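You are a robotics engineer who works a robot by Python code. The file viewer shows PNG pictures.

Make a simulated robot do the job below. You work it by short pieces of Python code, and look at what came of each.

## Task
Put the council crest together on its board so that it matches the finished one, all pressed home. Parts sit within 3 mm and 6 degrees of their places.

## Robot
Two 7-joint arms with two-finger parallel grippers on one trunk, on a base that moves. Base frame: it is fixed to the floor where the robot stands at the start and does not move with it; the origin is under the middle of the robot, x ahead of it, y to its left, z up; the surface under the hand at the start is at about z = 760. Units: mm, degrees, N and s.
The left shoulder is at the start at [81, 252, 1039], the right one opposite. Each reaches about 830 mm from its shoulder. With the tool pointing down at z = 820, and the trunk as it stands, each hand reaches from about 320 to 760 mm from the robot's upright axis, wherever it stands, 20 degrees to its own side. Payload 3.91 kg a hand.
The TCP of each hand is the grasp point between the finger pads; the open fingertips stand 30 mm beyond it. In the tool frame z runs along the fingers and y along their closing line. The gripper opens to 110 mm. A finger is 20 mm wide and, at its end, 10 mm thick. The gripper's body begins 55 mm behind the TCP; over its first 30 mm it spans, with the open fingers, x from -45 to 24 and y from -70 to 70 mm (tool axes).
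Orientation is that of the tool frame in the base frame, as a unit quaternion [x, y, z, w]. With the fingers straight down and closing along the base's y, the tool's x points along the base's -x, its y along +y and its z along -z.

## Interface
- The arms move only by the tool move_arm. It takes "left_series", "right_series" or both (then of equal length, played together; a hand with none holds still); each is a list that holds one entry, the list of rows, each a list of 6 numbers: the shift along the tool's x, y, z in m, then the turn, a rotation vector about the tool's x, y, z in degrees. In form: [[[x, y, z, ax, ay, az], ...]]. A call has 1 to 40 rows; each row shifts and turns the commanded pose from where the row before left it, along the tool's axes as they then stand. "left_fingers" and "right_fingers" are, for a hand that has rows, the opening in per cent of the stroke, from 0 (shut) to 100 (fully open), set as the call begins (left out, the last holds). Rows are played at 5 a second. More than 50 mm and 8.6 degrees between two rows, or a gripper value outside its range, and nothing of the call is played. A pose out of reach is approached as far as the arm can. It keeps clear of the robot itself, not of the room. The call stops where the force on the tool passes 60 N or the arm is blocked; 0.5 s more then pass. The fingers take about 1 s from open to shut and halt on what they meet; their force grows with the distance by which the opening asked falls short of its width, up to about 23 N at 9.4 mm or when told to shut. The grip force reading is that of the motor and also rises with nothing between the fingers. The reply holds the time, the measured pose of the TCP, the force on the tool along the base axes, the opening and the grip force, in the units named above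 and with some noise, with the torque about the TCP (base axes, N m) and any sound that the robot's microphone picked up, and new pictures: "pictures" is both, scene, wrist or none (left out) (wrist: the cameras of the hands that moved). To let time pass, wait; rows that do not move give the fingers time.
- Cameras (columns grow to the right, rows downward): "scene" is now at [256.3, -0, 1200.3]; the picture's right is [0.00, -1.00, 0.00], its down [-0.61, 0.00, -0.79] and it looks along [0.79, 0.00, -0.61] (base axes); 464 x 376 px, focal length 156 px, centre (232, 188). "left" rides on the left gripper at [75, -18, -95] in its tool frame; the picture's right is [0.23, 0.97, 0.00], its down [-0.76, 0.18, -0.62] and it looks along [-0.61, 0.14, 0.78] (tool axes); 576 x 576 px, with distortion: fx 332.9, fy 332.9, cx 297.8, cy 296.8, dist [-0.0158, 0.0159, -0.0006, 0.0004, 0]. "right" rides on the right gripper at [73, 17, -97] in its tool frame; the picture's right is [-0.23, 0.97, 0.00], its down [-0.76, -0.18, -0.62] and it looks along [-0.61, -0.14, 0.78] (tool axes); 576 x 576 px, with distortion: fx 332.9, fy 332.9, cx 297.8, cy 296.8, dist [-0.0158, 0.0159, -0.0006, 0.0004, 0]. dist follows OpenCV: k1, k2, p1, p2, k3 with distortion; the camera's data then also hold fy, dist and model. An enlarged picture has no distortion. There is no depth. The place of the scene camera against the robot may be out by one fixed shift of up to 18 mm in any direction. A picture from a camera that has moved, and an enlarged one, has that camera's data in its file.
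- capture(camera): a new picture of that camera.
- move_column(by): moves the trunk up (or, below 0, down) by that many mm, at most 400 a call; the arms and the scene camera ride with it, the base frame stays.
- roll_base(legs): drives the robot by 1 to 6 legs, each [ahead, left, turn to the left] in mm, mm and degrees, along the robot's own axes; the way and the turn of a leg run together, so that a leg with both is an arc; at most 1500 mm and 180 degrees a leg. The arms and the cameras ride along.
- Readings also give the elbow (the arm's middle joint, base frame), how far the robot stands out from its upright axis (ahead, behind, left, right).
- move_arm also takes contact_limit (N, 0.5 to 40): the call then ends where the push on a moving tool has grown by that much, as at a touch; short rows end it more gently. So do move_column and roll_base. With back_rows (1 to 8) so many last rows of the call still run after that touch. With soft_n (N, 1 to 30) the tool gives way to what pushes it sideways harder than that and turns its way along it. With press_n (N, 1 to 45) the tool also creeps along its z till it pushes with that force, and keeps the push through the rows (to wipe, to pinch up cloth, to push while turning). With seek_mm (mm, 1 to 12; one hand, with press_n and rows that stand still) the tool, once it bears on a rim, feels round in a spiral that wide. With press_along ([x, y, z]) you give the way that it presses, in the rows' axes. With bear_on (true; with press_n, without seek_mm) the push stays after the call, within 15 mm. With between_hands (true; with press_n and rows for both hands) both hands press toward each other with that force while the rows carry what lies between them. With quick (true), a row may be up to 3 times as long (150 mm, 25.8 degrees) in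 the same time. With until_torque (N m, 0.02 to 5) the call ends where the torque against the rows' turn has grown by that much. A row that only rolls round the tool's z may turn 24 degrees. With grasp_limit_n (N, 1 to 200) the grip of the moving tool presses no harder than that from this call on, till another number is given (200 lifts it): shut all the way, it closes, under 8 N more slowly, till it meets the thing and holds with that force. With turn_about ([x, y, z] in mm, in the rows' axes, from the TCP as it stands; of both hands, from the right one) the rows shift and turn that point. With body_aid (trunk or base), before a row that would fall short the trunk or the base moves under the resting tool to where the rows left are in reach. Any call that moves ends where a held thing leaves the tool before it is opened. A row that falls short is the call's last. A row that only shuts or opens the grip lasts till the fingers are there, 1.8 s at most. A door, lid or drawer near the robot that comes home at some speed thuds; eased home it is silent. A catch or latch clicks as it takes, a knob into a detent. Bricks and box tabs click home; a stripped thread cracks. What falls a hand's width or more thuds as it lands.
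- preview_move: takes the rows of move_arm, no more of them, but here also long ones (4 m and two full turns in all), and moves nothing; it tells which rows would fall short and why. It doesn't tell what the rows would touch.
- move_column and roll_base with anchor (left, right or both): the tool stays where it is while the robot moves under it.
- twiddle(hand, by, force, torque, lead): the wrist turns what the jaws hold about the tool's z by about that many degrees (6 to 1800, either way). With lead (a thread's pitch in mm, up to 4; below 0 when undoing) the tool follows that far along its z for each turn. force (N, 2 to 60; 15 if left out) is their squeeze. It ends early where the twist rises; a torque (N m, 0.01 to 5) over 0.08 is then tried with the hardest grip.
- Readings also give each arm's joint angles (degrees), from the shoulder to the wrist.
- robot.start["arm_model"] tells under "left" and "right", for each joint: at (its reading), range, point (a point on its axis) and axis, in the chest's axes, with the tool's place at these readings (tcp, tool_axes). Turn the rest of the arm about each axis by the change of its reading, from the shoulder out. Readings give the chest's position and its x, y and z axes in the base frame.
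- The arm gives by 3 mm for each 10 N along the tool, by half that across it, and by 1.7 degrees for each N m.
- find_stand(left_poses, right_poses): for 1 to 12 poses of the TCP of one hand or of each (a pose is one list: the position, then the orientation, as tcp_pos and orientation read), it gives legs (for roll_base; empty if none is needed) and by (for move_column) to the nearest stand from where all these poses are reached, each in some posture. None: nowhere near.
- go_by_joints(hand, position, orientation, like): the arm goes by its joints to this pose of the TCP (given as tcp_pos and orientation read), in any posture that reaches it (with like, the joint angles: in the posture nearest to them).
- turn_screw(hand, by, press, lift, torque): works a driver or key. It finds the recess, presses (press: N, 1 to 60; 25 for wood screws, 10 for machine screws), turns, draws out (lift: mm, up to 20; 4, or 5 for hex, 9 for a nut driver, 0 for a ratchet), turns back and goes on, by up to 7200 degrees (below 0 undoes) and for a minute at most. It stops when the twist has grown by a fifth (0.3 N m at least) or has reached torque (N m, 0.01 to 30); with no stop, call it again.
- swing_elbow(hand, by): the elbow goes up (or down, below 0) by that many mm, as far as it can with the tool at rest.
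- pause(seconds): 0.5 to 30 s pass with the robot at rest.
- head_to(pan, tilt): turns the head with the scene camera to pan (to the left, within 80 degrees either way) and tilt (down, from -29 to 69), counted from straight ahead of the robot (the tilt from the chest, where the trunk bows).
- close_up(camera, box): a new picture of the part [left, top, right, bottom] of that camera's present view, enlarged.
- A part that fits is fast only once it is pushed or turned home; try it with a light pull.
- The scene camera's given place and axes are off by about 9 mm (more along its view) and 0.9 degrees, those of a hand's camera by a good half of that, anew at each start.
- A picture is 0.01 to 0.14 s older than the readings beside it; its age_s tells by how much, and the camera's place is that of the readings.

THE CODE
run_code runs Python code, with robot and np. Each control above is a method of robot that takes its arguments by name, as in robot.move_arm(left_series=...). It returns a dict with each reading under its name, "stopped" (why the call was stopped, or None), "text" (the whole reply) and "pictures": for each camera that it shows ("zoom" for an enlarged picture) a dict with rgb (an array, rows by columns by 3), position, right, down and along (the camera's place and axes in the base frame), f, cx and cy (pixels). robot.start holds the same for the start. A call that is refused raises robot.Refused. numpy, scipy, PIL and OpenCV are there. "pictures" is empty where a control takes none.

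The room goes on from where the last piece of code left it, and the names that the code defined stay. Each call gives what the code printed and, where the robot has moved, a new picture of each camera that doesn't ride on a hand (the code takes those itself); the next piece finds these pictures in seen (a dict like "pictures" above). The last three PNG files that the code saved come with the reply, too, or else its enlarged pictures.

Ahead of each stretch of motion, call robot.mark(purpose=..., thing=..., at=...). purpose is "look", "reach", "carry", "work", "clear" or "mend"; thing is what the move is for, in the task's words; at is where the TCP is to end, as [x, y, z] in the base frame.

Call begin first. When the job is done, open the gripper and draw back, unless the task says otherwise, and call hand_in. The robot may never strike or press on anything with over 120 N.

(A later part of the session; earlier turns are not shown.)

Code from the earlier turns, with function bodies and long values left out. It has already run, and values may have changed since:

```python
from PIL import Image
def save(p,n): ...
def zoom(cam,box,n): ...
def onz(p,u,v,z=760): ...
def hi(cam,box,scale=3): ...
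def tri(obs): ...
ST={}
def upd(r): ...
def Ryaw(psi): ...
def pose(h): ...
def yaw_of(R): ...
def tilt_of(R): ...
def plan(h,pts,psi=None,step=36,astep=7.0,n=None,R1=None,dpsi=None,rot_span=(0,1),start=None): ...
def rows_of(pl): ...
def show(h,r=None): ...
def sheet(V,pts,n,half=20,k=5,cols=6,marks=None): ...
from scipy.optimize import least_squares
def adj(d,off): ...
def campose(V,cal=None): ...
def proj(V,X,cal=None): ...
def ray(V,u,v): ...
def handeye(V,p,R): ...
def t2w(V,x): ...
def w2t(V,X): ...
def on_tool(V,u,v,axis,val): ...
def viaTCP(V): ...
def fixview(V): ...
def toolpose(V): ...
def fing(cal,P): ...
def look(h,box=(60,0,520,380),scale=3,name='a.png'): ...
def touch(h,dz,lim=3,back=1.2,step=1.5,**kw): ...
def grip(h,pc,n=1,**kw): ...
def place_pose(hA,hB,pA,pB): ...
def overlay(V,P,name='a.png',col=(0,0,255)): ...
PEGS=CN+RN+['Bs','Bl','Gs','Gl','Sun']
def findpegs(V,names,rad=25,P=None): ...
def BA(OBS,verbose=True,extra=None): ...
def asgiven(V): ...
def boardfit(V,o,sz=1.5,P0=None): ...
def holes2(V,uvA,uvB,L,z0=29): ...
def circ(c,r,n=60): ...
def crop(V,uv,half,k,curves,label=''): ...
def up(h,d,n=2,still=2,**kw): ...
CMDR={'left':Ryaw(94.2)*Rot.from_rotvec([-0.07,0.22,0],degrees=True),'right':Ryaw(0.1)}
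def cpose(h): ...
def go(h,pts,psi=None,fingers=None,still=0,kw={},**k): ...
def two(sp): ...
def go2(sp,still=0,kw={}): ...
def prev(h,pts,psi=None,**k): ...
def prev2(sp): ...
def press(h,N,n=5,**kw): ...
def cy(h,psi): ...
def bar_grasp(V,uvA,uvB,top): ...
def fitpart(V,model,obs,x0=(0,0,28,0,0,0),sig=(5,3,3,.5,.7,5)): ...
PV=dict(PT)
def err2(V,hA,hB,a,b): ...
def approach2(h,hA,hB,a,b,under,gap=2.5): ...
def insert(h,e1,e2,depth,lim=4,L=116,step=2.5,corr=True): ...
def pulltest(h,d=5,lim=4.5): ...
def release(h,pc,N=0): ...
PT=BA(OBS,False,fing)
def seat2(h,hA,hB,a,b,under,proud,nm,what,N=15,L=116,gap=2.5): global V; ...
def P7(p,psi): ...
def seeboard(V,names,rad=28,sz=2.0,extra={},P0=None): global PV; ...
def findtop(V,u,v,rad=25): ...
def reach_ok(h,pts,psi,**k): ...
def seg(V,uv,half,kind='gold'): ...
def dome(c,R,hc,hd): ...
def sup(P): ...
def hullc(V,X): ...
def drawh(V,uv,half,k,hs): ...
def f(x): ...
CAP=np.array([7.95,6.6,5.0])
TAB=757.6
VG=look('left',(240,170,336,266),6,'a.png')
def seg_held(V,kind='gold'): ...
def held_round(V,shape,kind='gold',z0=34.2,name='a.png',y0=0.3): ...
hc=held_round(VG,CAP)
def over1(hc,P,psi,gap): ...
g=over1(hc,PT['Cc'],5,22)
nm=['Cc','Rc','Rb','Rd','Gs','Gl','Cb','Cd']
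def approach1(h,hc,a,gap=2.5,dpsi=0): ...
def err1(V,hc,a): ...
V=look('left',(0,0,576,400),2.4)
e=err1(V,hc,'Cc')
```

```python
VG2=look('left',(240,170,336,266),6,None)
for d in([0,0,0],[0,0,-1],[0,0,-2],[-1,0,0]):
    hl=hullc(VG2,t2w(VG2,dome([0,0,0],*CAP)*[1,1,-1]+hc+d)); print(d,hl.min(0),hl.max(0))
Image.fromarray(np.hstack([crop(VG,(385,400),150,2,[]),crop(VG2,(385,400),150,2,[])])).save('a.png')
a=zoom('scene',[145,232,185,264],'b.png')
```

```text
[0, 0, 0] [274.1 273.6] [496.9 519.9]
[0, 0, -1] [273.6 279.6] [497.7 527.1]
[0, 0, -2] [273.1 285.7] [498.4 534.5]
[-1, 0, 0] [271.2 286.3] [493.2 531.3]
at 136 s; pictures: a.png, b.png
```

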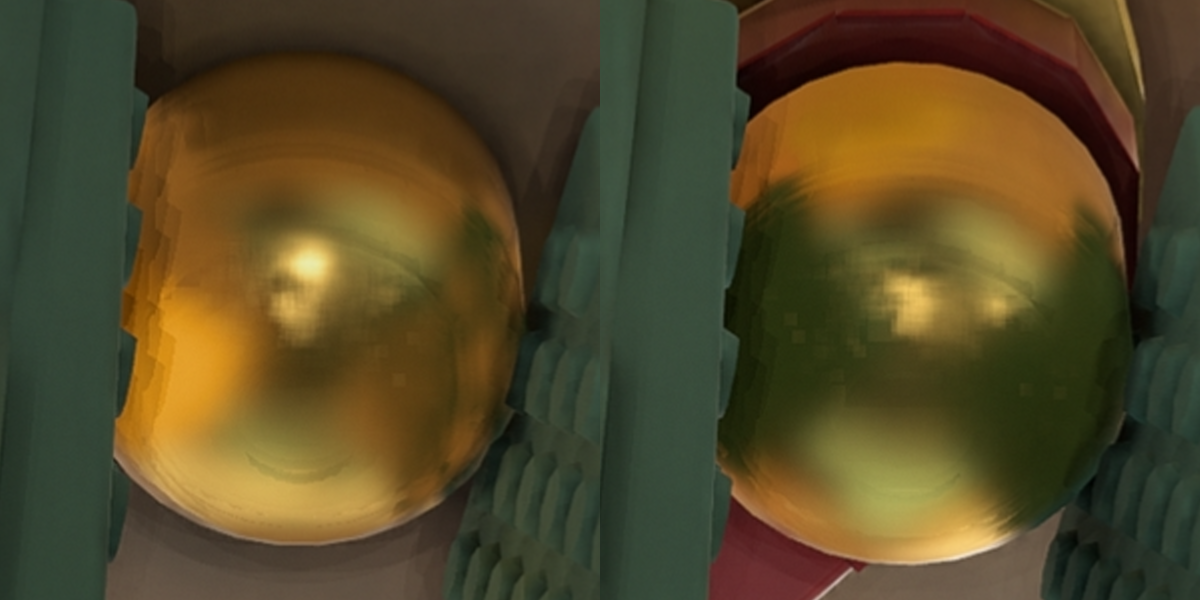

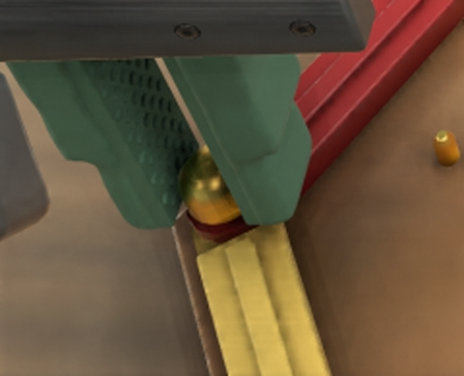

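```python
robot.mark(purpose='work',thing='press the left cap home from above',at=[456.5,353,830])
r=grip('left',24)
VG3=look('left',(240,170,336,266),6,None)
Image.fromarray(np.hstack([crop(VG2,(385,400),150,2,[]),crop(VG3,(385,400),150,2,[])])).save('a.png')
a=zoom('scene',[145,232,185,264],'b.png')
V=look('left',(0,0,576,400),2.4,None); seeboard(V,nm,sz=4); e=err1(V,hc,'Cc')
```

```text
left t 136.6 p [456.8 354.5 821.6] yaw 5.16 tilt [0.23, -0.1] F [-0.2, 0.0, 0.2] M [0.0, 0.0, -0.01] open 26.6 grip 0.1 q [112.5, 46.6, -82.1, 118.0, -96.7, 93.2, -104.1] stopped: None
board shift [-0.07, 0.06, -0.06, 0.02, -0.01, -0.03] res {'Rc': [0.3, -0.2], 'Rd': [-0.0, -0.4], 'Gs': [0.3, 0.2], 'Gl': [-0.6, 0.3]}
peg tip minus hole mouth (tool): [ 0.9 -0.4 -6.2]
at 137 s; pictures: scene, a.png, b.png
```

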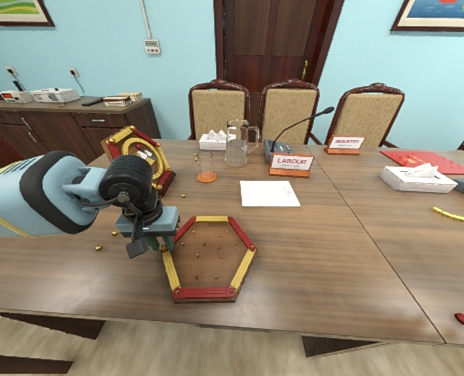

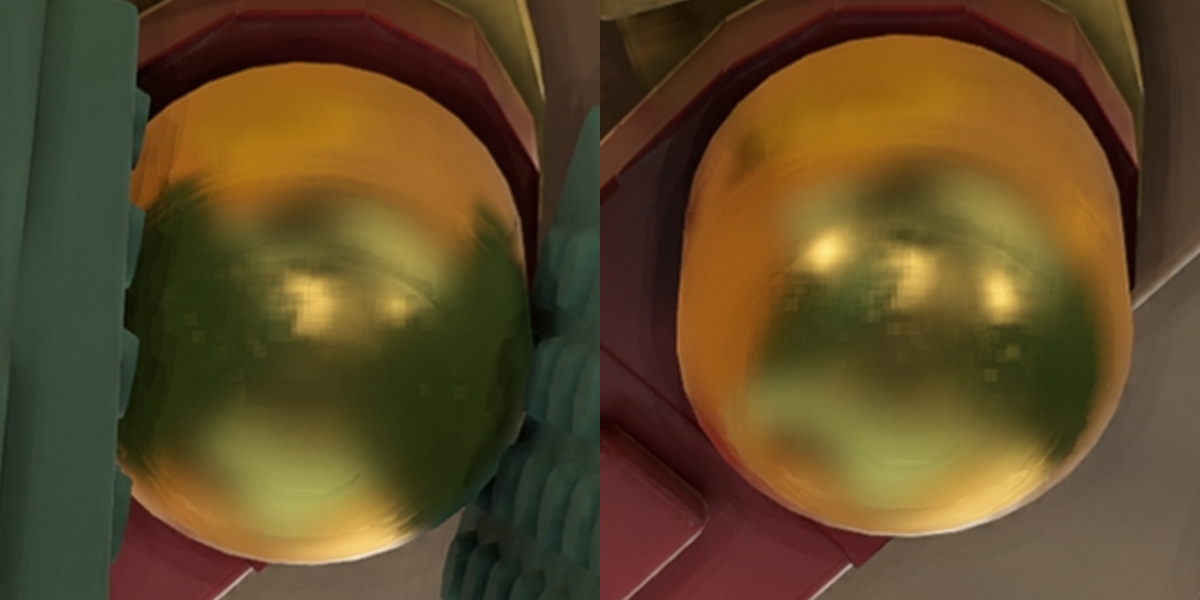

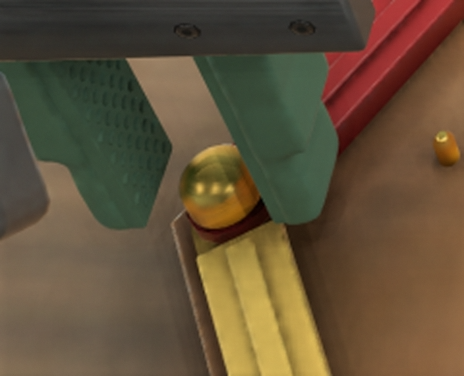

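```python
r=up('left',13,2,0)
r=grip('left',0)
r=touch('left',9,lim=4,back=0,step=2)
z1_=pose('left')[0][2]
Va=look('left',(0,0,576,400),2.4,None); seeboard(Va,nm,sz=4); e=err1(Va,hc,'Cc')
r=press('left',40,8)
V=look('left',(0,0,576,400),2.4); seeboard(V,nm,sz=4); e=err1(V,hc,'Cc')
a=zoom('scene',[145,232,185,264],'b.png')
```

```text
left t 137.4 p [457.5 353.5 835.8] yaw 5.16 tilt [0.23, -0.1] F [-0.7, -0.1, 0.1] M [-0.01, -0.02, -0.01] open 26.6 grip 0.0 q [113.7, 46.6, -81.0, 118.3, -95.0, 94.6, -103.8] stopped: None
   mean F [-0.57, -0.28, -0.34]
left t 138.2 p [457.5 353.4 835.9] yaw 5.16 tilt [0.23, -0.1] F [0.6, 0.7, 0.9] M [0.01, 0.01, -0.03] open 0.0 grip 18.4 q [113.7, 46.6, -81.0, 118.3, -95.0, 94.6, -103.8] stopped: None
left t 139.8 p [456.5 353.6 830. ] yaw 5.16 tilt [0.23, -0.1] F [-0.3, 0.5, 0.4] M [-0.01, 0.03, 0.02] open 0.0 grip 18.3 q [113.1, 46.7, -81.3, 118.4, -95.8, 94.1, -103.8] stopped: stopped in row 5 (left hand): the force on the tool changed by as much as was asked; the commanded pose now lies on the row's line, as far along as the tool got
board shift [0.73, -0.83, -0.29, 0.01, -0.01, 0.04] res {'Rc': [0.1, 0.0], 'Rd': [0.3, -0.4], 'Gs': [0.2, 0.2], 'Gl': [-0.6, 0.0]}
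peg tip minus hole mouth (tool): [-0.  -0.4  2.4]
left t 141.6 p [456.3 353.5 829.6] yaw 5.05 tilt [0.26, -0.68] F [-4.4, 5.9, 41.1] M [0.11, 0.19, -0.03] open 0.0 grip 17.6 q [112.7, 46.7, -81.1, 118.4, -96.5, 93.9, -104.0] stopped: None
board shift [-0.05, -0.06, -0.23, 0.01, -0.01, -0.09] res {'Rc': [0.1, -0.1], 'Rd': [0.2, -0.3], 'Gs': [0.3, 0.2], 'Gl': [-0.6, 0.1]}
peg tip minus hole mouth (tool): [ 0.  -0.4  2.3]
at 142 s; pictures: scene, a.png, b.png
```

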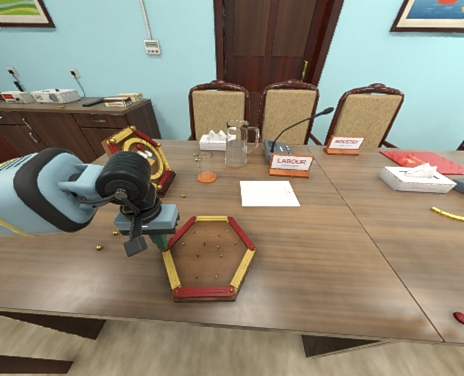

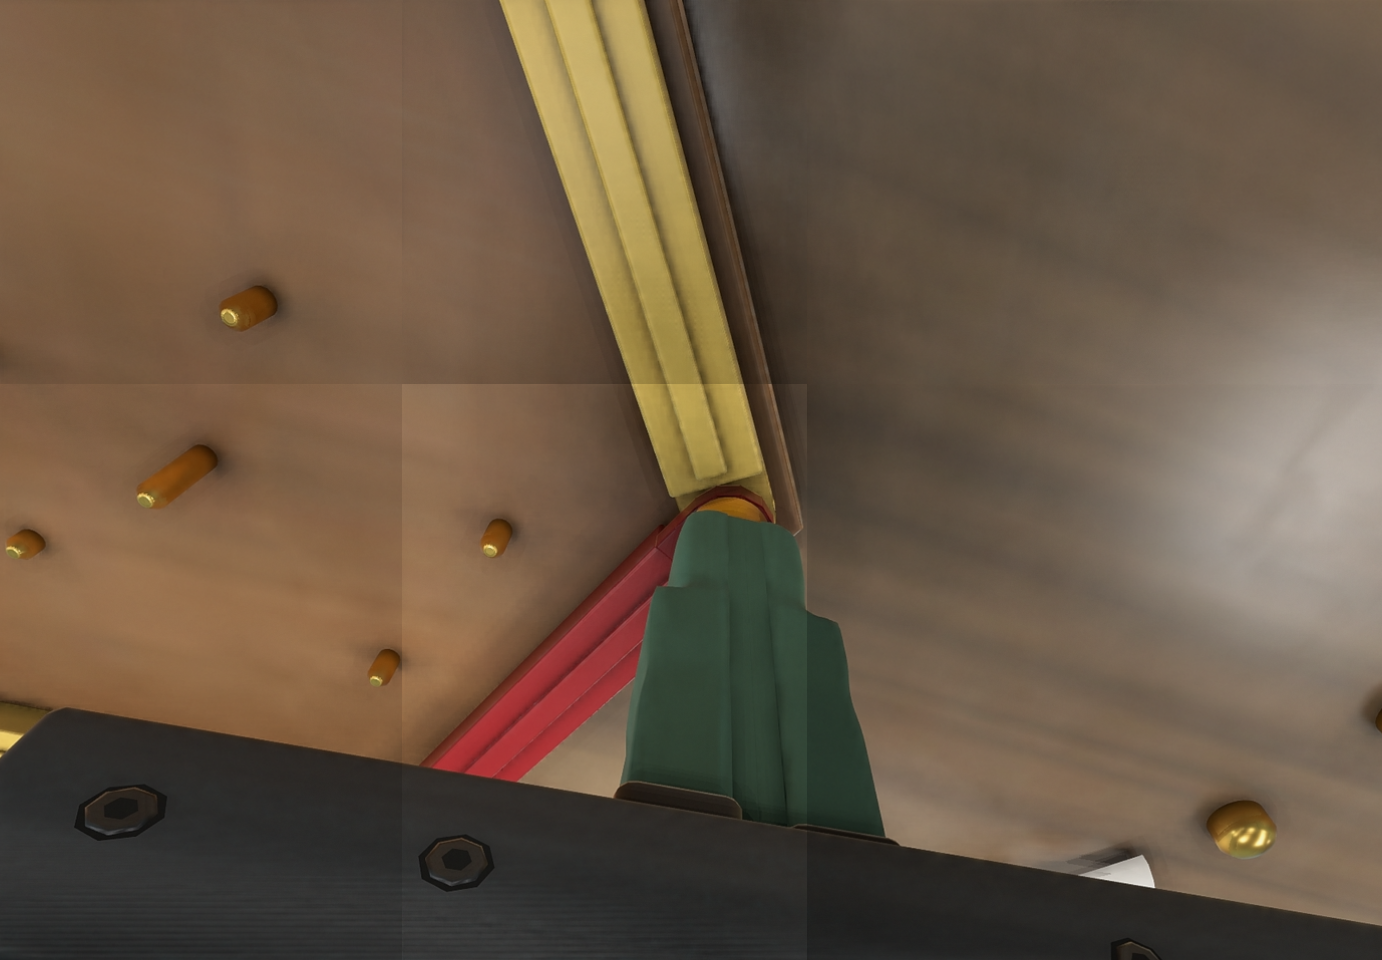

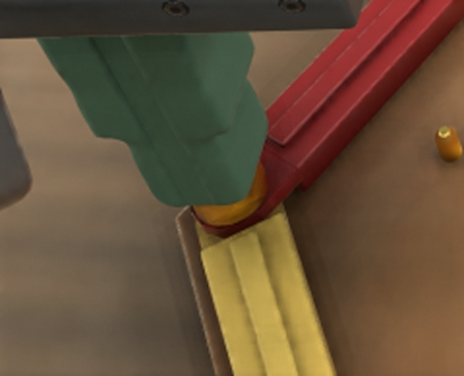

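```python
robot.mark(purpose='work',thing='light pull on the left cap',at=[456.5,353.5,821])
r=press('left',2,7)
r=up('left',3,1,0)
r=grip('left',24)
V=look('left',(0,0,576,400),2.4,None); seeboard(V,nm,sz=4)
t=np.array([0,0.2,34.4-6.1]); g=over1(t,PV['Cc'],yaw_of(pose('left')[1]),0)
r=go('left',[g],step=7,still=1)
r=grip('left',0)
VG4=look('left',(240,170,336,266),6,None)
z0=pose('left')[0][2]
r=upd(robot.move_arm(left_series=[[[0,0,-0.0008,0,0,0]]*5+[[0.]*6]*2],contact_limit=3)); show('left',r); print('rose',pose('left')[0][2]-z0,ST.get('left_mean force'))
VG5=look('left',(240,170,336,266),6,None)
Image.fromarray(np.hstack([crop(VG4,(385,380),150,2,[]),crop(VG5,(385,380),150,2,[])])).save('a.png')
```

```text
left t 143.2 p [456.6 353.4 829.9] yaw 5.16 tilt [0.23, -0.1] F [0.9, 0.0, 2.9] M [-0.03, -0.04, -0.05] open 0.0 grip 17.9 q [112.8, 46.7, -80.9, 118.4, -95.9, 94.3, -103.8] stopped: None
left t 143.7 p [456.2 353.9 832.7] yaw 5.16 tilt [0.23, 0.01] F [0.0, -0.1, -0.4] M [0.02, -0.01, -0.01] open 0.0 grip 18.3 q [113.0, 46.6, -80.8, 118.4, -95.6, 94.5, -103.8] stopped: None
   mean F [-0.74, 0.81, 8.62]
left t 144.5 p [456.2 353.8 833. ] yaw 5.16 tilt [0.23, 0.01] F [-1.2, 0.4, -0.7] M [0.01, 0.02, 0.02] open 25.9 grip 0.1 q [113.0, 46.6, -80.8, 118.4, -95.6, 94.6, -103.7] stopped: None
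board shift [-0.08, 0.25, 1.0, 0.01, -0.01, 0.17] res {'Rc': [0.1, -0.0], 'Rd': [0.0, -0.2], 'Gs': [0.1, 0.1], 'Gl': [-0.2, 0.0]}
left t 145.7 p [457.9 353.8 819.5] yaw 5.16 tilt [0.23, 0.01] F [-0.4, 0.6, -1.1] M [0.02, 0.01, -0.01] open 25.9 grip 0.3 q [111.7, 46.4, -81.5, 117.9, -97.2, 93.5, -104.0] stopped: None
left t 146.3 p [457.9 354.2 819.5] yaw 5.16 tilt [0.23, 0.01] F [-1.2, 1.0, 0.2] M [0.03, 0.01, 0.02] open 14.8 grip 23.0 q [111.7, 46.4, -81.5, 117.9, -97.2, 93.6, -104.0] stopped: None
left t 147.6 p [458.  353.2 820.6] yaw 5.16 tilt [0.35, -0.1] F [1.9, 0.0, -0.4] M [-0.03, -0.03, 0.04] open 14.8 grip 23.2 q [111.7, 46.4, -81.4, 117.8, -97.2, 93.5, -104.1] stopped: stopped in row 4 (left hand): the force on the tool changed by as much as was asked; the commanded pose now lies on the row's line, as far along as the tool got
rose 1.1000000000000227 [0.18, 0.66, 0.31]
at 148 s; pictures: scene, a.png
```

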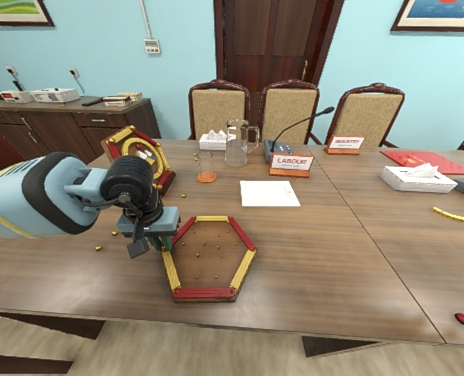

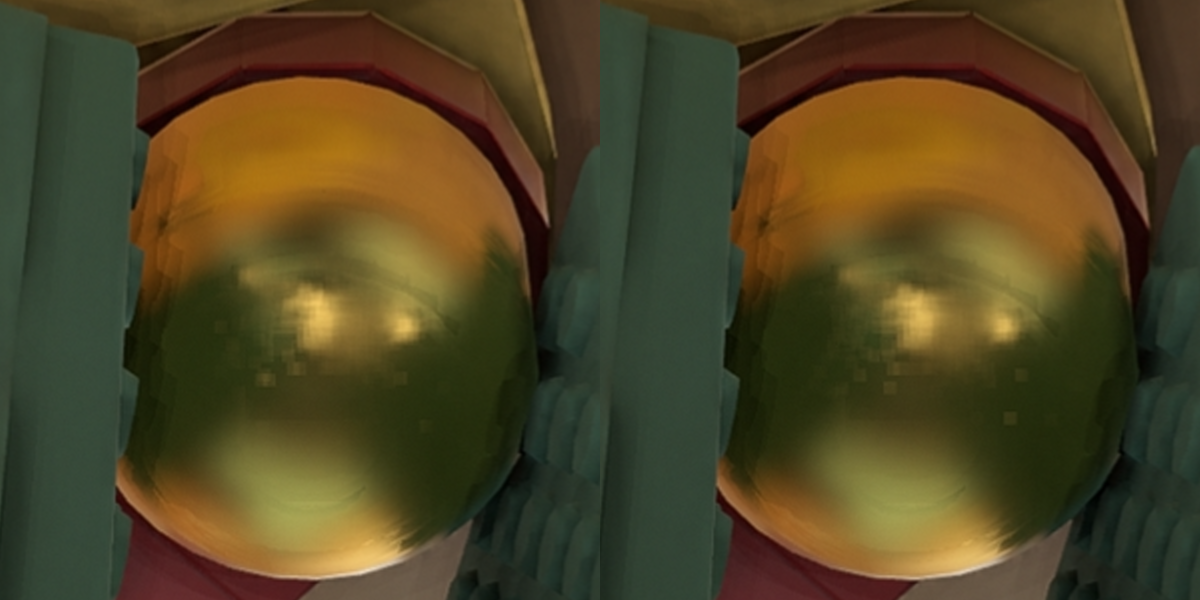

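```python
for i in range(3):
    r=up('left',1.3,1,3)
    if ST['left_mean force'][2]<-2.5: break
VG6=look('left',(240,170,336,266),6,None)
Image.fromarray(np.hstack([crop(VG5,(385,380),150,2,[]),crop(VG6,(385,380),150,2,[])])).save('a.png')
V=look('left',(0,0,576,400),2.4,None); seeboard(V,nm,sz=4); print(w2t(V,PV['Cc']))
```

```text
left t 148.5 p [457.9 353.2 820.6] yaw 5.16 tilt [0.34, 0.02] F [-0.1, -0.4, -2.5] M [-0.06, -0.01, 0.02] open 14.8 grip 23.0 q [111.7, 46.4, -81.4, 117.8, -97.1, 93.5, -104.2] stopped: None
   mean F [0.08, -0.04, -2.46]
left t 149.4 p [457.8 354.5 821.8] yaw 5.16 tilt [0.11, 0.01] F [-0.3, -1.2, -3.5] M [0.06, 0.0, 0.06] open 14.8 grip 22.9 q [111.9, 46.3, -81.3, 117.8, -97.0, 93.8, -104.1] stopped: None
   mean F [-0.03, -0.43, -3.41]
board shift [-0.22, 0.96, 0.47, 0.03, 0.0, -0.36] res {'Rc': [0.3, -0.7], 'Rd': [-0.2, -0.1], 'Gs': [0.4, 0.2], 'Gl': [-0.6, 0.4]}
[-0.2  0.  29.4]
at 149 s; pictures: scene, a.png
```

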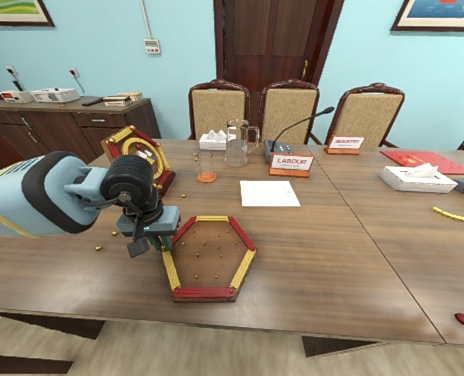

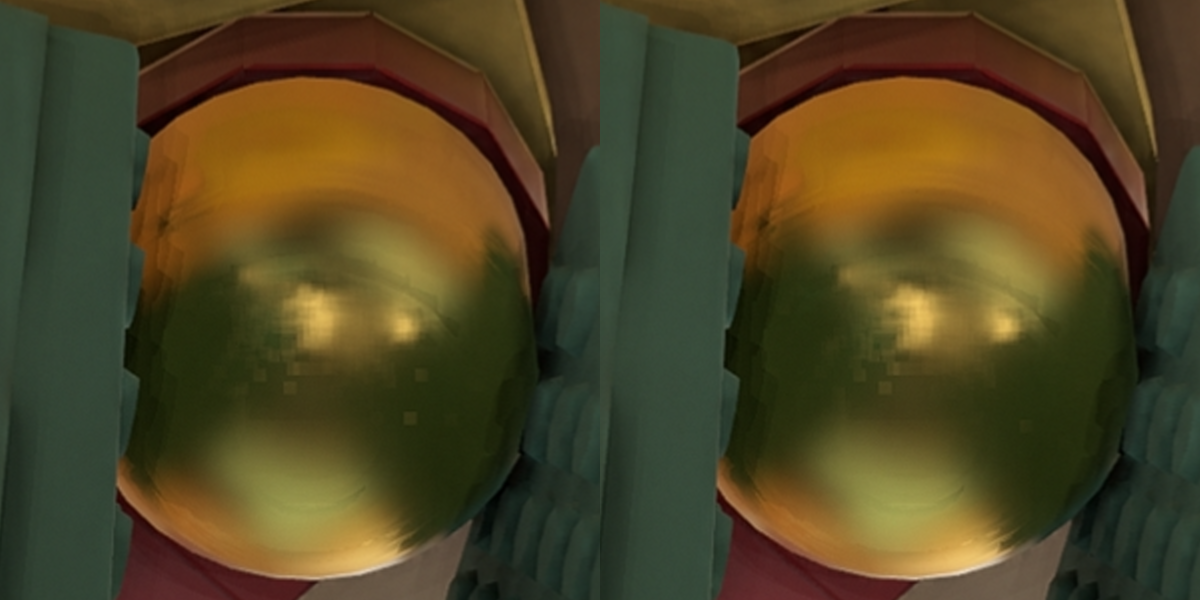

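```python
PT.update({k:PV[k]-np.array([0,0,1.0]) for k in PEGS})
robot.mark(purpose='clear',thing='left cap',at=[458,358,850])
r=up('left',-2.6,1,0)
r=grip('left',27)
robot.mark(purpose='reach',thing='gold cap',at=[460.3,547.6,791])
pts=[(458,358,853),(459,450,868),(460,540,856),(460.3,547.6,836)]
if reach_ok('left',pts,55): r=go('left',pts,55,still=1)
def find_round(V,guess,shape,kind='gold',z=TAB,half=None):
    uv=proj(V,np.array([guess[0],guess[1],z+5])); o,Rm=campose(V)
    half=int(V['f']*(shape[0]+7)/((np.array([guess[0],guess[1],z])-o)@Rm[:,2])) if half is None else half
    hl=seg(V,uv,half,kind)
    s=least_squares(lambda x:np.r_[sup(proj(V,dome(x,*shape)))-sup(hl)-0.4,(x[2]-z)/0.7],[guess[0],guess[1],z],loss='soft_l1')
    print('found',s.x,'rms',round(float(np.sqrt(np.mean(s.fun**2))),2))
    Image.fromarray(drawh(V,uv,half,2,[(hl,(0,255,0)),(hullc(V,dome(s.x,*shape)),(0,0,255))])).save('c.png'); return s.x
V=look('left',(254,150,350,246),6,None)
c=find_round(V,(460.3,547.6),CAP)
```

```text
left t 149.9 p [457.5 353.2 819.5] yaw 5.16 tilt [0.35, -0.1] F [0.4, 0.7, -0.2] M [0.01, 0.0, -0.02] open 14.8 grip 23.4 q [111.6, 46.4, -81.4, 117.9, -97.3, 93.5, -104.0] stopped: None
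   mean F [-0.03, -0.43, -3.41]
left t 150.5 p [457.4 353.1 819.6] yaw 5.16 tilt [0.24, -0.22] F [-0.6, -0.3, 0.6] M [-0.02, 0.0, 0.02] open 29.8 grip 0.1 q [111.6, 46.4, -81.4, 118.0, -97.3, 93.5, -104.0] stopped: None
left t 152.9 p [459.3 550.1 835.4] yaw 55.03 tilt [-0.15, 0.05] F [0.4, 0.3, 0.0] M [0.0, 0.02, 0.0] open 29.8 grip 0.0 q [109.2, 72.9, -76.5, 113.2, -93.7, 91.7, -84.9] stopped: None
found [460.8 549.6 756.8] rms 0.6
at 153 s; pictures: scene, c.png
```

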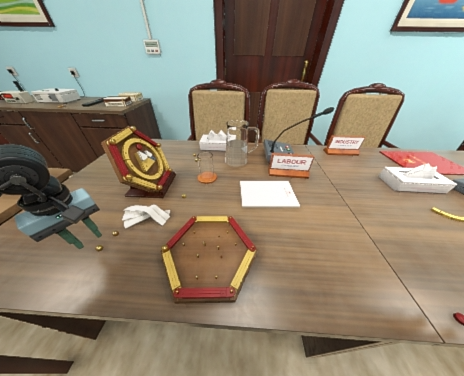

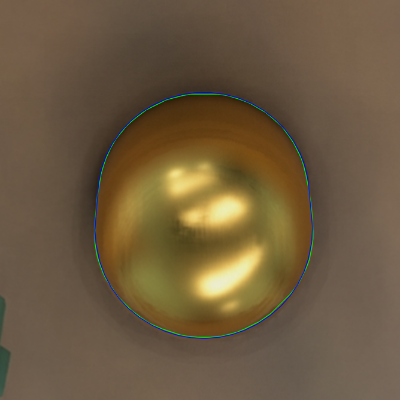

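```python
r=go('left',[(c[0],c[1],c[2]+34.2)],step=20,still=1)
r=grip('left',0)
VG=look('left',(240,170,336,266),6,None); hc=held_round(VG,CAP,name='b.png')
if 13.5<ST['left_opening']<16.5:
    g=over1(hc,PT['Cb'],62,22)
    robot.mark(purpose='carry',thing='gold cap to the near left corner peg',at=[g[0],g[1],820])
    pts=[(c[0]-3,c[1]-8,840),(410,415,872),(g[0]+3,g[1]+9,860),g]
    if reach_ok('left',pts+[g-[0,0,32]],62):
        r=go('left',pts,62,still=1)
        V=look('left',(0,0,576,400),2.4)
        nm=['Ra','Rb','Rc','Gs','Gl','Bs','Bl','Ca']
        seeboard(V,nm+['Cb'],P0=PT); err1(V,hc,'Cb')
        overlay(V,{**PV,'h':t2w(V,hc)})
```

```text
left t 154.3 p [462.3 548.  791.7] yaw 55.03 tilt [-0.21, 0.15] F [0.3, -0.5, -0.7] M [-0.02, 0.01, -0.02] open 29.8 grip 0.1 q [104.4, 71.7, -78.4, 111.8, -97.7, 86.4, -85.1] stopped: None
left t 155.1 p [462.2 548.1 791.7] yaw 55.03 tilt [-0.21, 0.15] F [-0.3, 0.1, -0.2] M [0.02, -0.04, -0.02] open 14.5 grip 23.3 q [104.4, 71.8, -78.4, 111.8, -97.7, 86.3, -85.1] stopped: None
held at [-0.3  0.1 34. ] rms 1.18
left t 157.9 p [361.7 288.1 847.3] yaw 62.01 tilt [0.0, 0.0] F [-0.9, 0.0, 0.0] M [0.02, 0.01, -0.01] open 14.5 grip 23.0 q [114.5, 38.0, -80.9, 133.8, -92.8, 97.4, -22.7] stopped: None
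board shift [-0.89, -0.22, -0.61, -0.02, -0.0, 0.13] res {'Ra': [0.3, -0.5], 'Rb': [0.2, -0.3], 'Rc': [0.1, 0.4], 'Gs': [0.1, 0.0], 'Gl': [-0.2, 0.3], 'Bs': [-0.4, 0.0], 'Bl': [0.6, -0.1], 'Cb': [-0.9, 0.4]}
peg tip minus hole mouth (tool): [-0.3  1.6 22.6]
Cb (np.float64(736.7), np.float64(510.6)); Cc (np.float64(451.5), np.float64(811.8)); Ra (np.float64(396.8), np.float64(102.0)); Rb (np.float64(527.0), np.float64(379.8)); Rc (np.float64(314.4), np.float64(685.3)); Rd (np.float64(122.9), np.float64(656.1)); Bs (np.float64(108.6), np.float64(148.6)); Bl (np.float64(22.2), np.float64(264.1)); Gs (np.float64(315.1), np.float64(492.4)); Gl (np.float64(118.0), np.float64(495.5)); h (np.float64(730.8), np.float64(560.1));
at 158 s; pictures: scene, b.png, a.png
```

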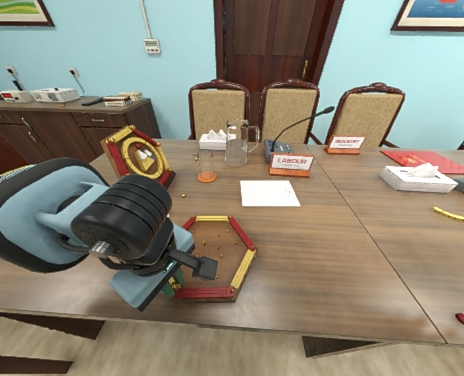

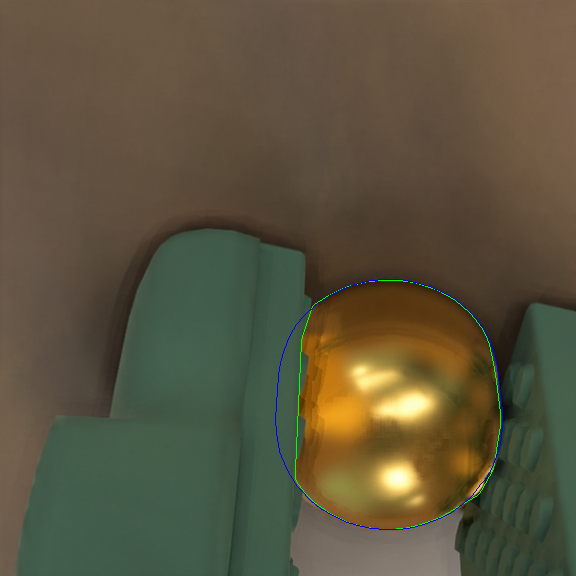

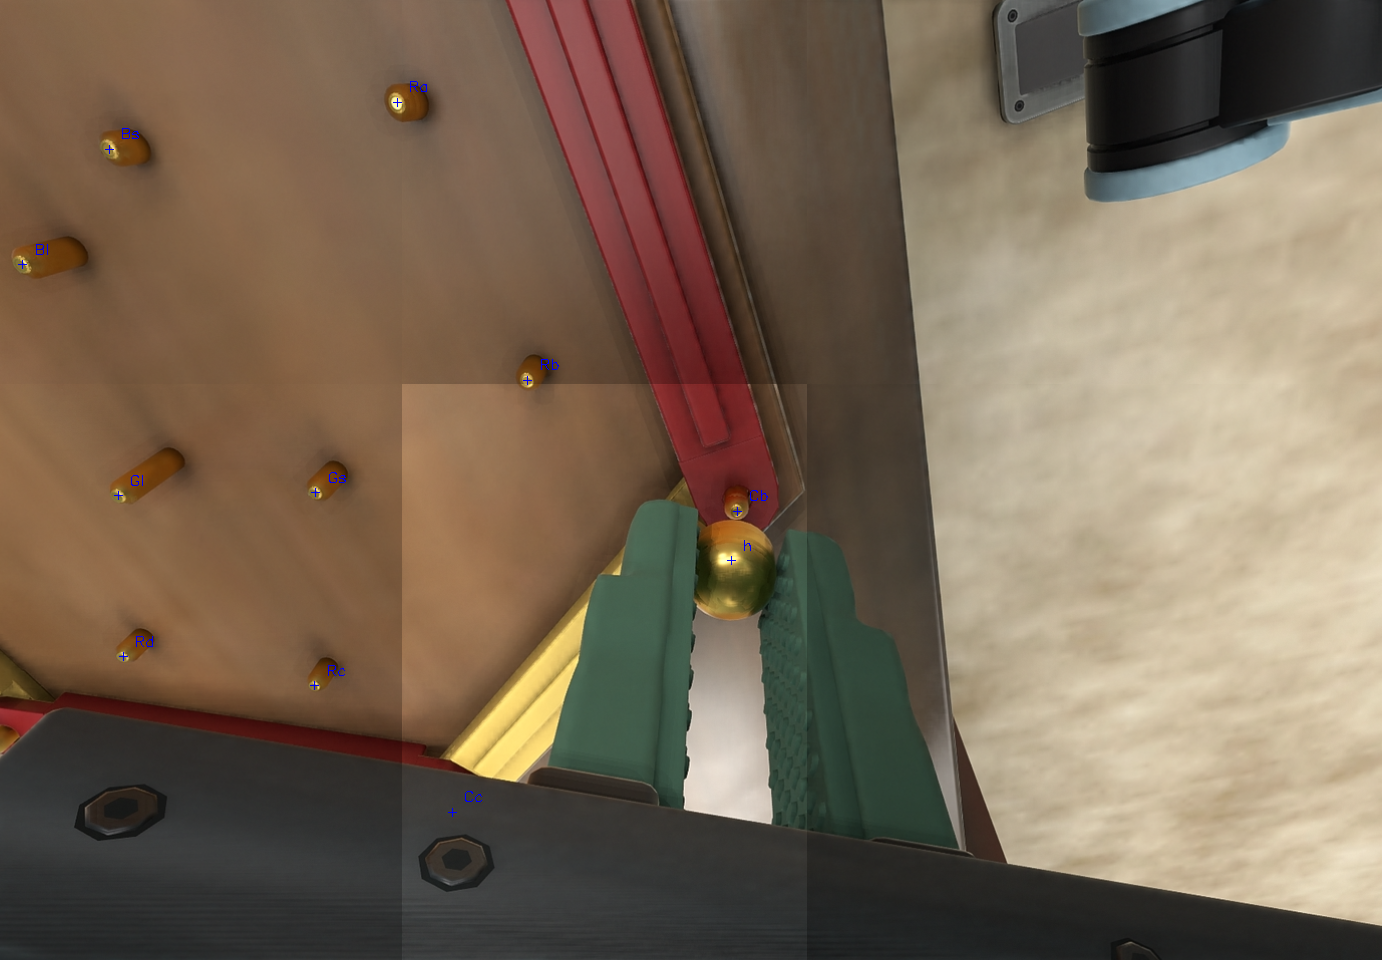

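```python
def seat1(h,hc,a,nm,proud=6,lim=4):
    global V
    approach1(h,hc,a,3)
    V=look(h,(0,0,576,400),2.4); seeboard(V,nm); e=err1(V,hc,a)
    if np.hypot(*e[:2])>2.2: print('NOT ALIGNED'); return None
    insert(h,e,e,e[2]+proud+4,lim=lim,L=0,step=1.8)
    V=look(h,(0,0,576,400),2.4); seeboard(V,nm,sz=4); return err1(V,hc,a)
def pull(h,n=5,dz=1.1):
    """slow light pull; True if it holds"""
    r=upd(robot.move_arm(**{h+'_series':[[[0,0,-dz/1000,0,0,0]]*n+[[0.]*6]*3]})); show(h,r)
    print('   pull mean F',ST.get(h+'_mean force')); return ST[h+'_mean force'][2]<-2
e=seat1('left',hc,'Cb',nm)
if e is not None and e[2]<-4:
    robot.mark(purpose='work',thing='press the near left cap home and try it',at=pose('left')[0].tolist())
    G0=look('left',(240,170,336,266),6,None)
    r=press('left',33,7)
    G1=look('left',(240,170,336,266),6,None)
    V=look('left',(0,0,576,400),2.4,None); seeboard(V,nm,sz=4); err1(V,hc,'Cb')
    r=press('left',2,7)
    held=pull('left',4,1.1)
    G2=look('left',(240,170,336,266),6,None)
    V=look('left',(0,0,576,400),2.4,None); seeboard(V,nm,sz=4); err1(V,hc,'Cb')
    Image.fromarray(np.hstack([crop(G,(385,380),125,2,[]) for G in(G0,G1,G2)])).save('b.png')
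```

```text
left t 159.2 p [360.5 288.8 827.9] yaw 62.01 tilt [0.04, 0.16] F [0.5, 0.3, -0.9] M [0.0, 0.01, -0.03] open 14.5 grip 23.0 q [112.1, 38.4, -82.8, 134.0, -96.5, 96.1, -23.2] stopped: None
board shift [0.5, -0.14, 0.92, -0.05, 0.03, 0.12] res {'Ra': [-0.1, -0.0], 'Rb': [0.1, -0.4], 'Rc': [-0.4, 0.5], 'Gs': [0.1, -0.5], 'Gl': [-0.3, 0.1], 'Bs': [0.4, 0.3]}
peg tip minus hole mouth (tool): [-0.2 -0.3  2.3]
left t 161.1 p [361.5 288.9 820.6] yaw 62.01 tilt [0.1, 0.06] F [0.4, -0.4, 0.2] M [0.0, 0.0, 0.0] open 14.4 grip 23.4 q [111.2, 38.5, -83.5, 133.8, -97.9, 95.7, -23.4] stopped: stopped in row 7 (left hand): the force on the tool changed by as much as was asked; the commanded pose now lies on the row's line, as far along as the tool got
   sank 7.3
board shift [0.84, 0.19, 0.71, 0.01, 0.01, -0.08] res {'Ra': [0.0, 0.0], 'Rb': [0.0, 0.1], 'Gs': [-0.0, -0.5], 'Gl': [-0.1, 0.4]}
peg tip minus hole mouth (tool): [-0.3 -0.1 -5.7]
left t 162.6 p [360.8 289.2 818. ] yaw 61.85 tilt [0.57, -0.06] F [-3.8, 4.1, 32.3] M [0.02, 0.05, 0.04] open 14.5 grip 22.9 q [110.7, 38.6, -83.5, 133.8, -98.8, 95.6, -23.6] stopped: None
board shift [-0.51, 0.15, -0.91, -0.0, 0.01, -0.11] res {'Ra': [0.1, 0.1], 'Rb': [-0.0, -0.1], 'Gs': [0.0, -0.1], 'Gl': [-0.1, 0.2]}
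peg tip minus hole mouth (tool): [-0.4 -0.1 -7.4]
left t 164.2 p [360.9 289.3 818.2] yaw 61.85 tilt [0.1, 0.06] F [-0.5, -0.5, 0.7] M [0.02, 0.02, -0.01] open 14.5 grip 22.3 q [110.8, 38.4, -83.4, 133.8, -98.2, 95.8, -23.5] stopped: None
left t 165.7 p [361.1 289.9 821.6] yaw 61.85 tilt [0.1, 0.06] F [0.9, 0.0, -0.7] M [-0.02, -0.03, 0.03] open 14.5 grip 23.1 q [111.1, 38.4, -83.0, 133.9, -97.6, 96.1, -23.4] stopped: None
   pull mean F [0.08, 0.32, -0.05]
board shift [0.17, 0.35, -0.2, 0.0, 0.01, -0.04] res {'Ra': [0.1, 0.0], 'Rb': [-0.1, -0.0], 'Gs': [0.1, -0.4], 'Gl': [-0.1, 0.3]}
peg tip minus hole mouth (tool): [-0.2 -0.4 -3.7]
at 166 s; pictures: scene, a.png, b.png
```

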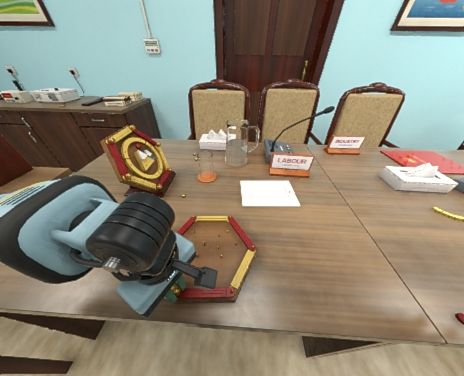

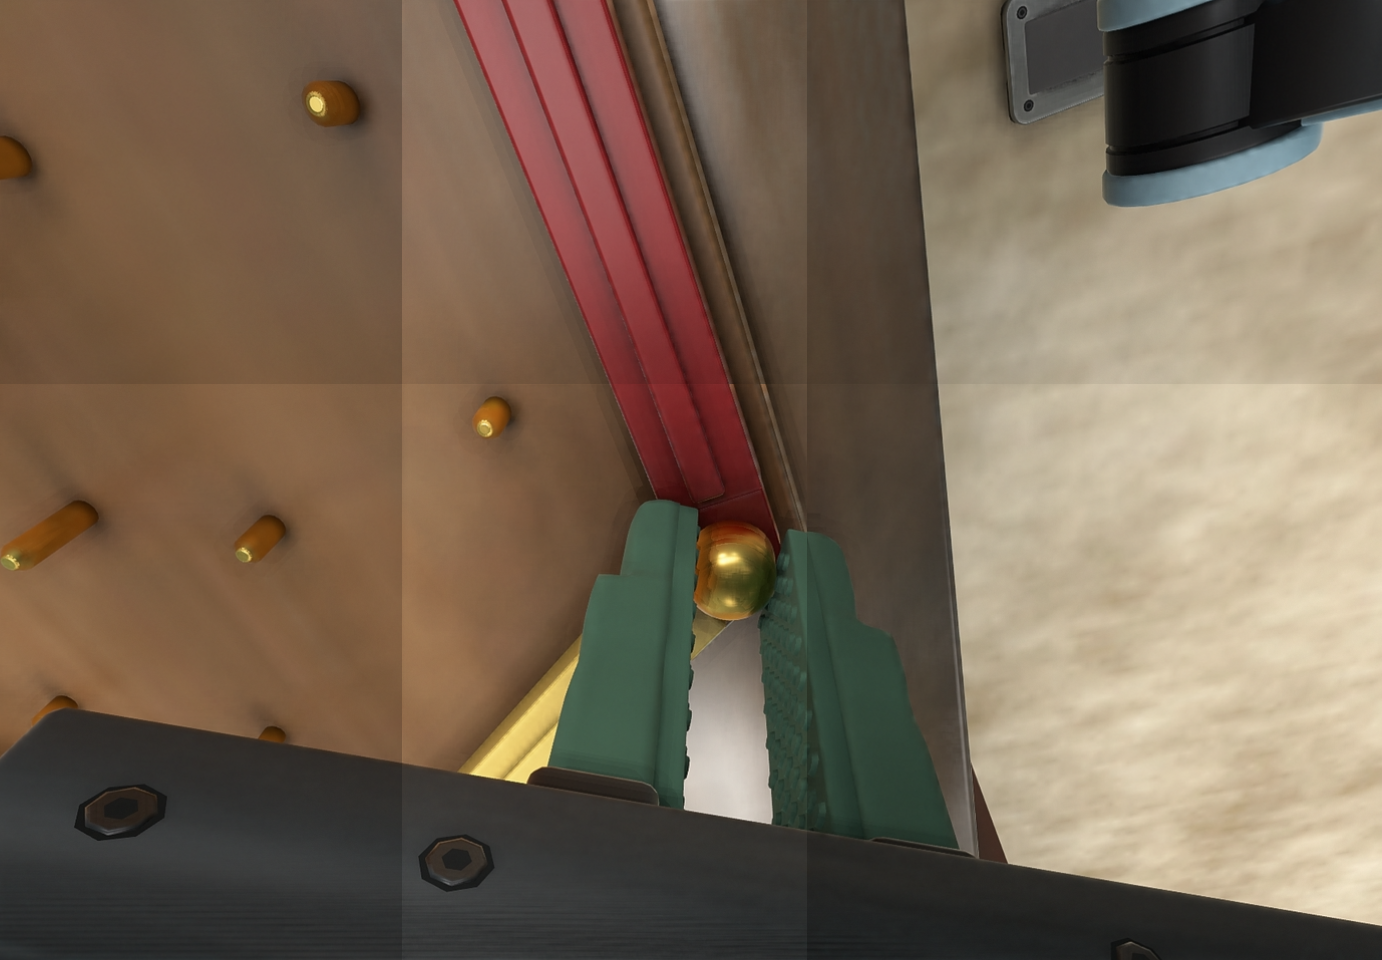

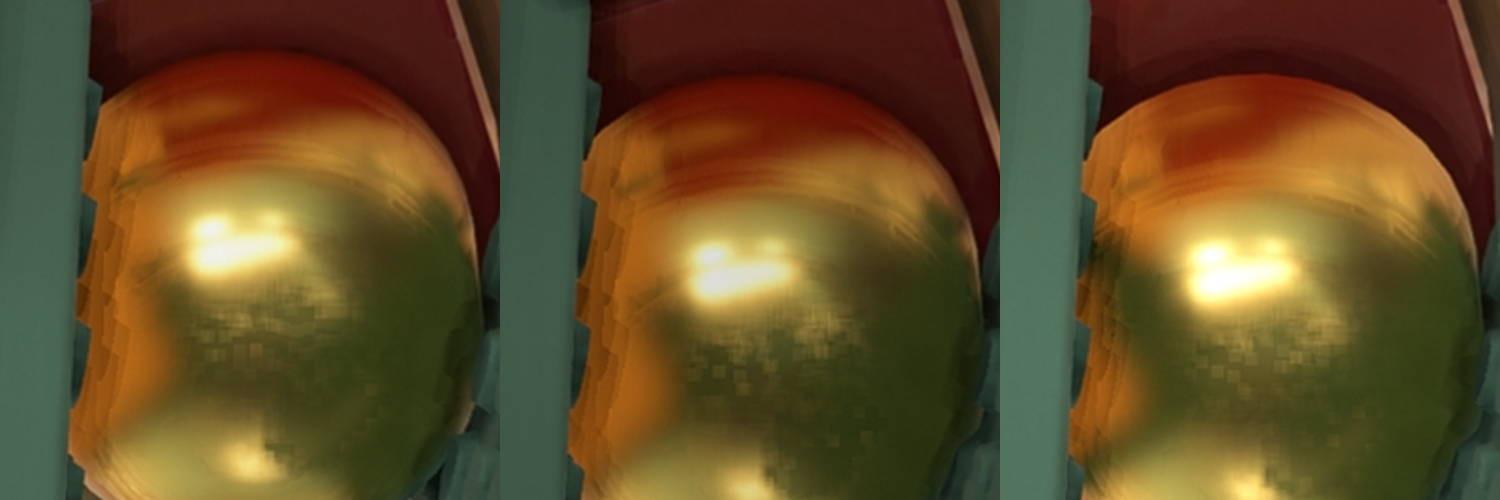

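```python
PRE={'left':0.,'right':0.}
def cpose(h): return pose(h)[0]-np.array([0,0,PRE[h]]),CMDR[h]
_go,_go2=go,go2
def go(h,*a,**k):
    r=_go(h,*a,**k); PRE[h]=0.; return r
def go2(sp,*a,**k):
    r=_go2(sp,*a,**k)
    for h in sp: PRE[h]=0.
    return r
def toppress(h,N=40,n=8):
    r=press(h,N,n); PRE[h]=0.47*max(0,ST[h+'_contact_force'][2]); return r
robot.mark(purpose='work',thing='press the near left cap home from above',at=[361,289,829])
r=up('left',-3.5,2,0)
r=grip('left',22)
r=up('left',15,2,0)
r=grip('left',0)
r=toppress('left',40,9)
V=look('left',(0,0,576,400),2.4); seeboard(V,nm,sz=4); print(w2t(V,PV['Cb']))
```

```text
left t 166.4 p [360.  289.3 819.5] yaw 61.85 tilt [0.1, 0.06] F [0.1, 0.1, -1.0] M [-0.02, -0.01, 0.02] open 14.5 grip 22.6 q [110.8, 38.5, -83.2, 133.8, -98.1, 95.9, -23.5] stopped: None
   mean F [0.08, 0.32, -0.05]
left t 166.9 p [360.  289.3 819.5] yaw 61.85 tilt [0.1, 0.06] F [0.0, -0.1, 0.0] M [0.02, 0.01, -0.01] open 24.5 grip 0.2 q [110.8, 38.5, -83.2, 133.8, -98.1, 95.9, -23.5] stopped: None
left t 167.7 p [361.3 290.7 834.4] yaw 61.85 tilt [0.1, 0.06] F [0.9, -0.5, 0.0] M [0.0, 0.02, -0.02] open 24.5 grip 0.1 q [112.3, 38.5, -81.6, 134.2, -95.5, 96.9, -23.2] stopped: None
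   mean F [-0.03, 0.05, -0.03]
left t 168.3 p [361.3 290.7 834.5] yaw 61.85 tilt [0.1, 0.06] F [-0.3, -0.5, -0.8] M [0.03, -0.03, 0.04] open 0.0 grip 16.2 q [112.3, 38.5, -81.6, 134.2, -95.5, 96.9, -23.2] stopped: None
left t 170.3 p [359.5 290.1 830.2] yaw 61.91 tilt [0.79, -0.2] F [-2.8, 4.7, 41.6] M [0.06, 0.0, 0.02] open 0.0 grip 15.7 q [111.5, 38.7, -81.8, 134.3, -97.0, 96.7, -23.5] stopped: None
board shift [-1.09, -0.38, 0.13, 0.0, 0.0, 0.15] res {'Ra': [-0.1, 0.0], 'Rb': [0.0, 0.2], 'Rc': [0.0, -0.0], 'Gs': [0.2, -0.5], 'Gl': [-0.2, 0.3], 'Bs': [0.1, -0.1]}
[ 0.2 -0.5 38.8]
at 170 s; pictures: scene, a.png
```

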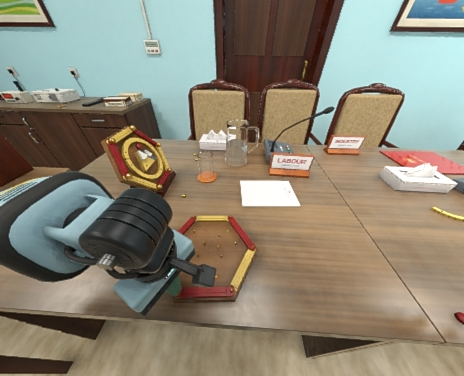

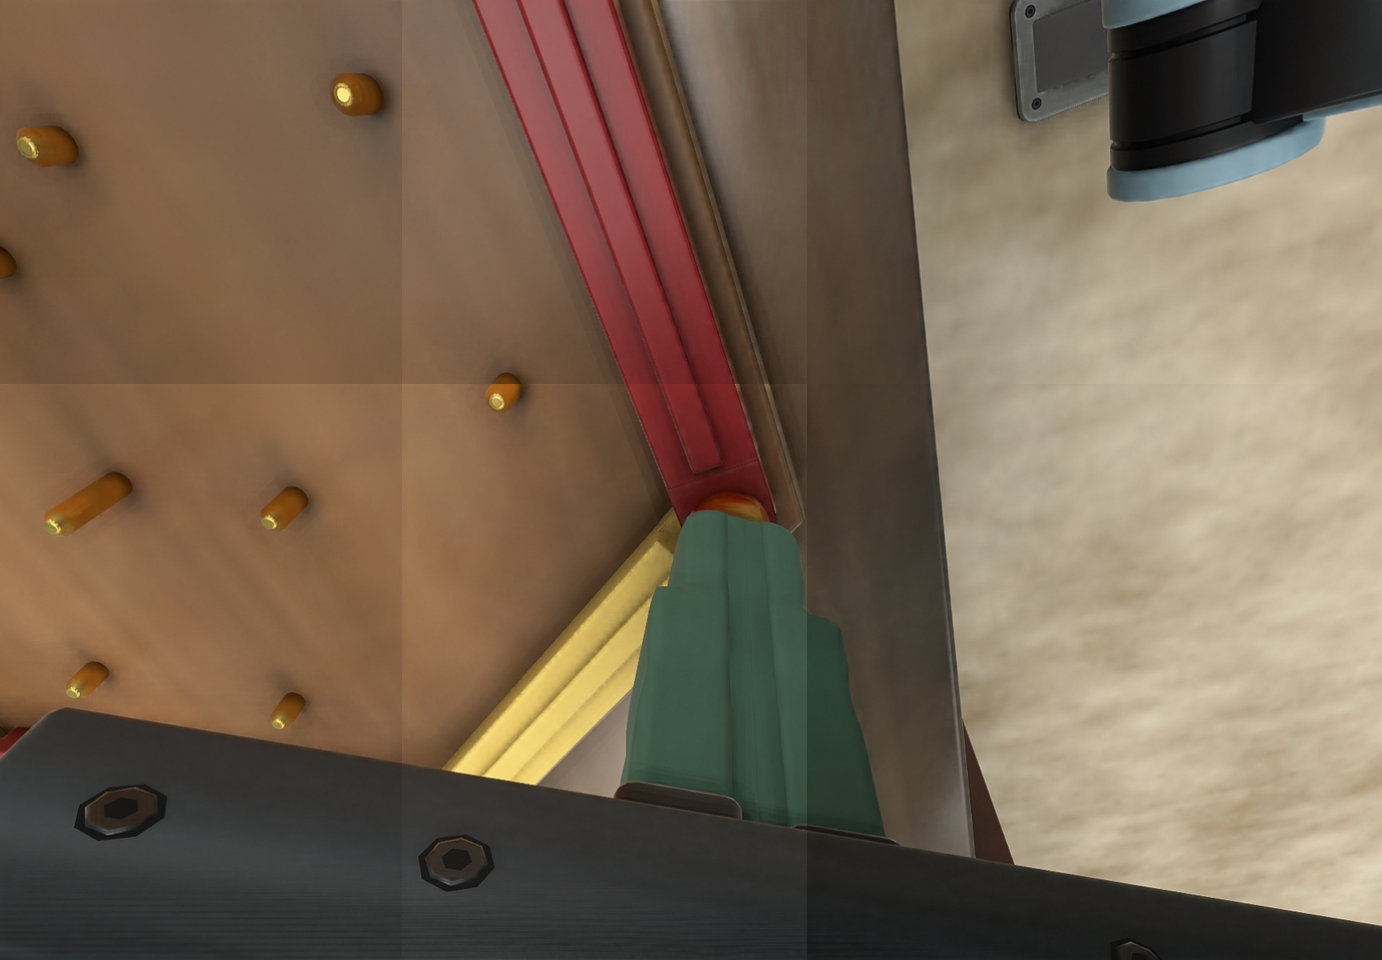

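```python
def regrip_pull(h,P,tz,opn,dz=1.0,n=4,box=(240,170,336,266),scale=6,txy=(0,0.2)):
    """from a press on top: ease off, open, go down round the part so that point P is at tool z tz, shut, pull lightly"""
    p=pose(h)[0]; g=over1(np.array([txy[0],txy[1],tz]),P,yaw_of(pose(h)[1]),0)
    go(h,[p+[0,0,4]],step=9)
    grip(h,opn)
    go(h,[g],step=8,still=1)
    grip(h,0); G0=look(h,box,scale,None)
    held=pull(h,n,dz); G1=look(h,box,scale,None)
    Image.fromarray(np.hstack([G0['rgb'],G1['rgb']])).save('b.png'); return held
robot.mark(purpose='work',thing='light pull on the near left cap',at=[360,290,820])
held=regrip_pull('left',PV['Cb'],28.6,24); print(held)
```

```text
left t 171.6 p [360.4 290.1 840. ] yaw 61.85 tilt [0.16, -0.04] F [-0.9, -0.2, 0.3] M [0.03, -0.01, 0.0] open 0.0 grip 16.3 q [112.4, 38.3, -80.6, 134.2, -94.7, 97.7, -23.0] stopped: None
left t 172.4 p [360.3 290.2 840.2] yaw 61.85 tilt [0.16, -0.04] F [-0.3, -0.7, 0.5] M [-0.01, -0.02, 0.02] open 26.0 grip 0.1 q [112.4, 38.3, -80.6, 134.2, -94.7, 97.7, -23.0] stopped: None
left t 173.8 p [361.1 288.8 818.5] yaw 61.85 tilt [0.16, -0.04] F [-0.8, -0.5, 0.5] M [0.02, 0.02, 0.01] open 26.0 grip 0.1 q [110.1, 38.3, -82.5, 133.8, -98.5, 96.5, -23.6] stopped: None
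left t 174.3 p [361.  288.8 818.4] yaw 61.85 tilt [0.16, -0.04] F [0.0, 0.3, -0.6] M [0.02, 0.05, -0.01] open 14.2 grip 23.0 q [110.0, 38.3, -82.5, 133.8, -98.5, 96.5, -23.6] stopped: None
left t 175.8 p [361.2 289.7 820.8] yaw 62.01 tilt [0.0, 0.0] F [-0.5, -0.5, -3.8] M [0.03, 0.08, 0.03] open 14.1 grip 23.3 q [110.3, 38.3, -82.3, 133.7, -97.9, 96.7, -23.6] stopped: None
   pull mean F [0.69, -0.43, -4.33]
True
at 176 s; pictures: scene, b.png
```

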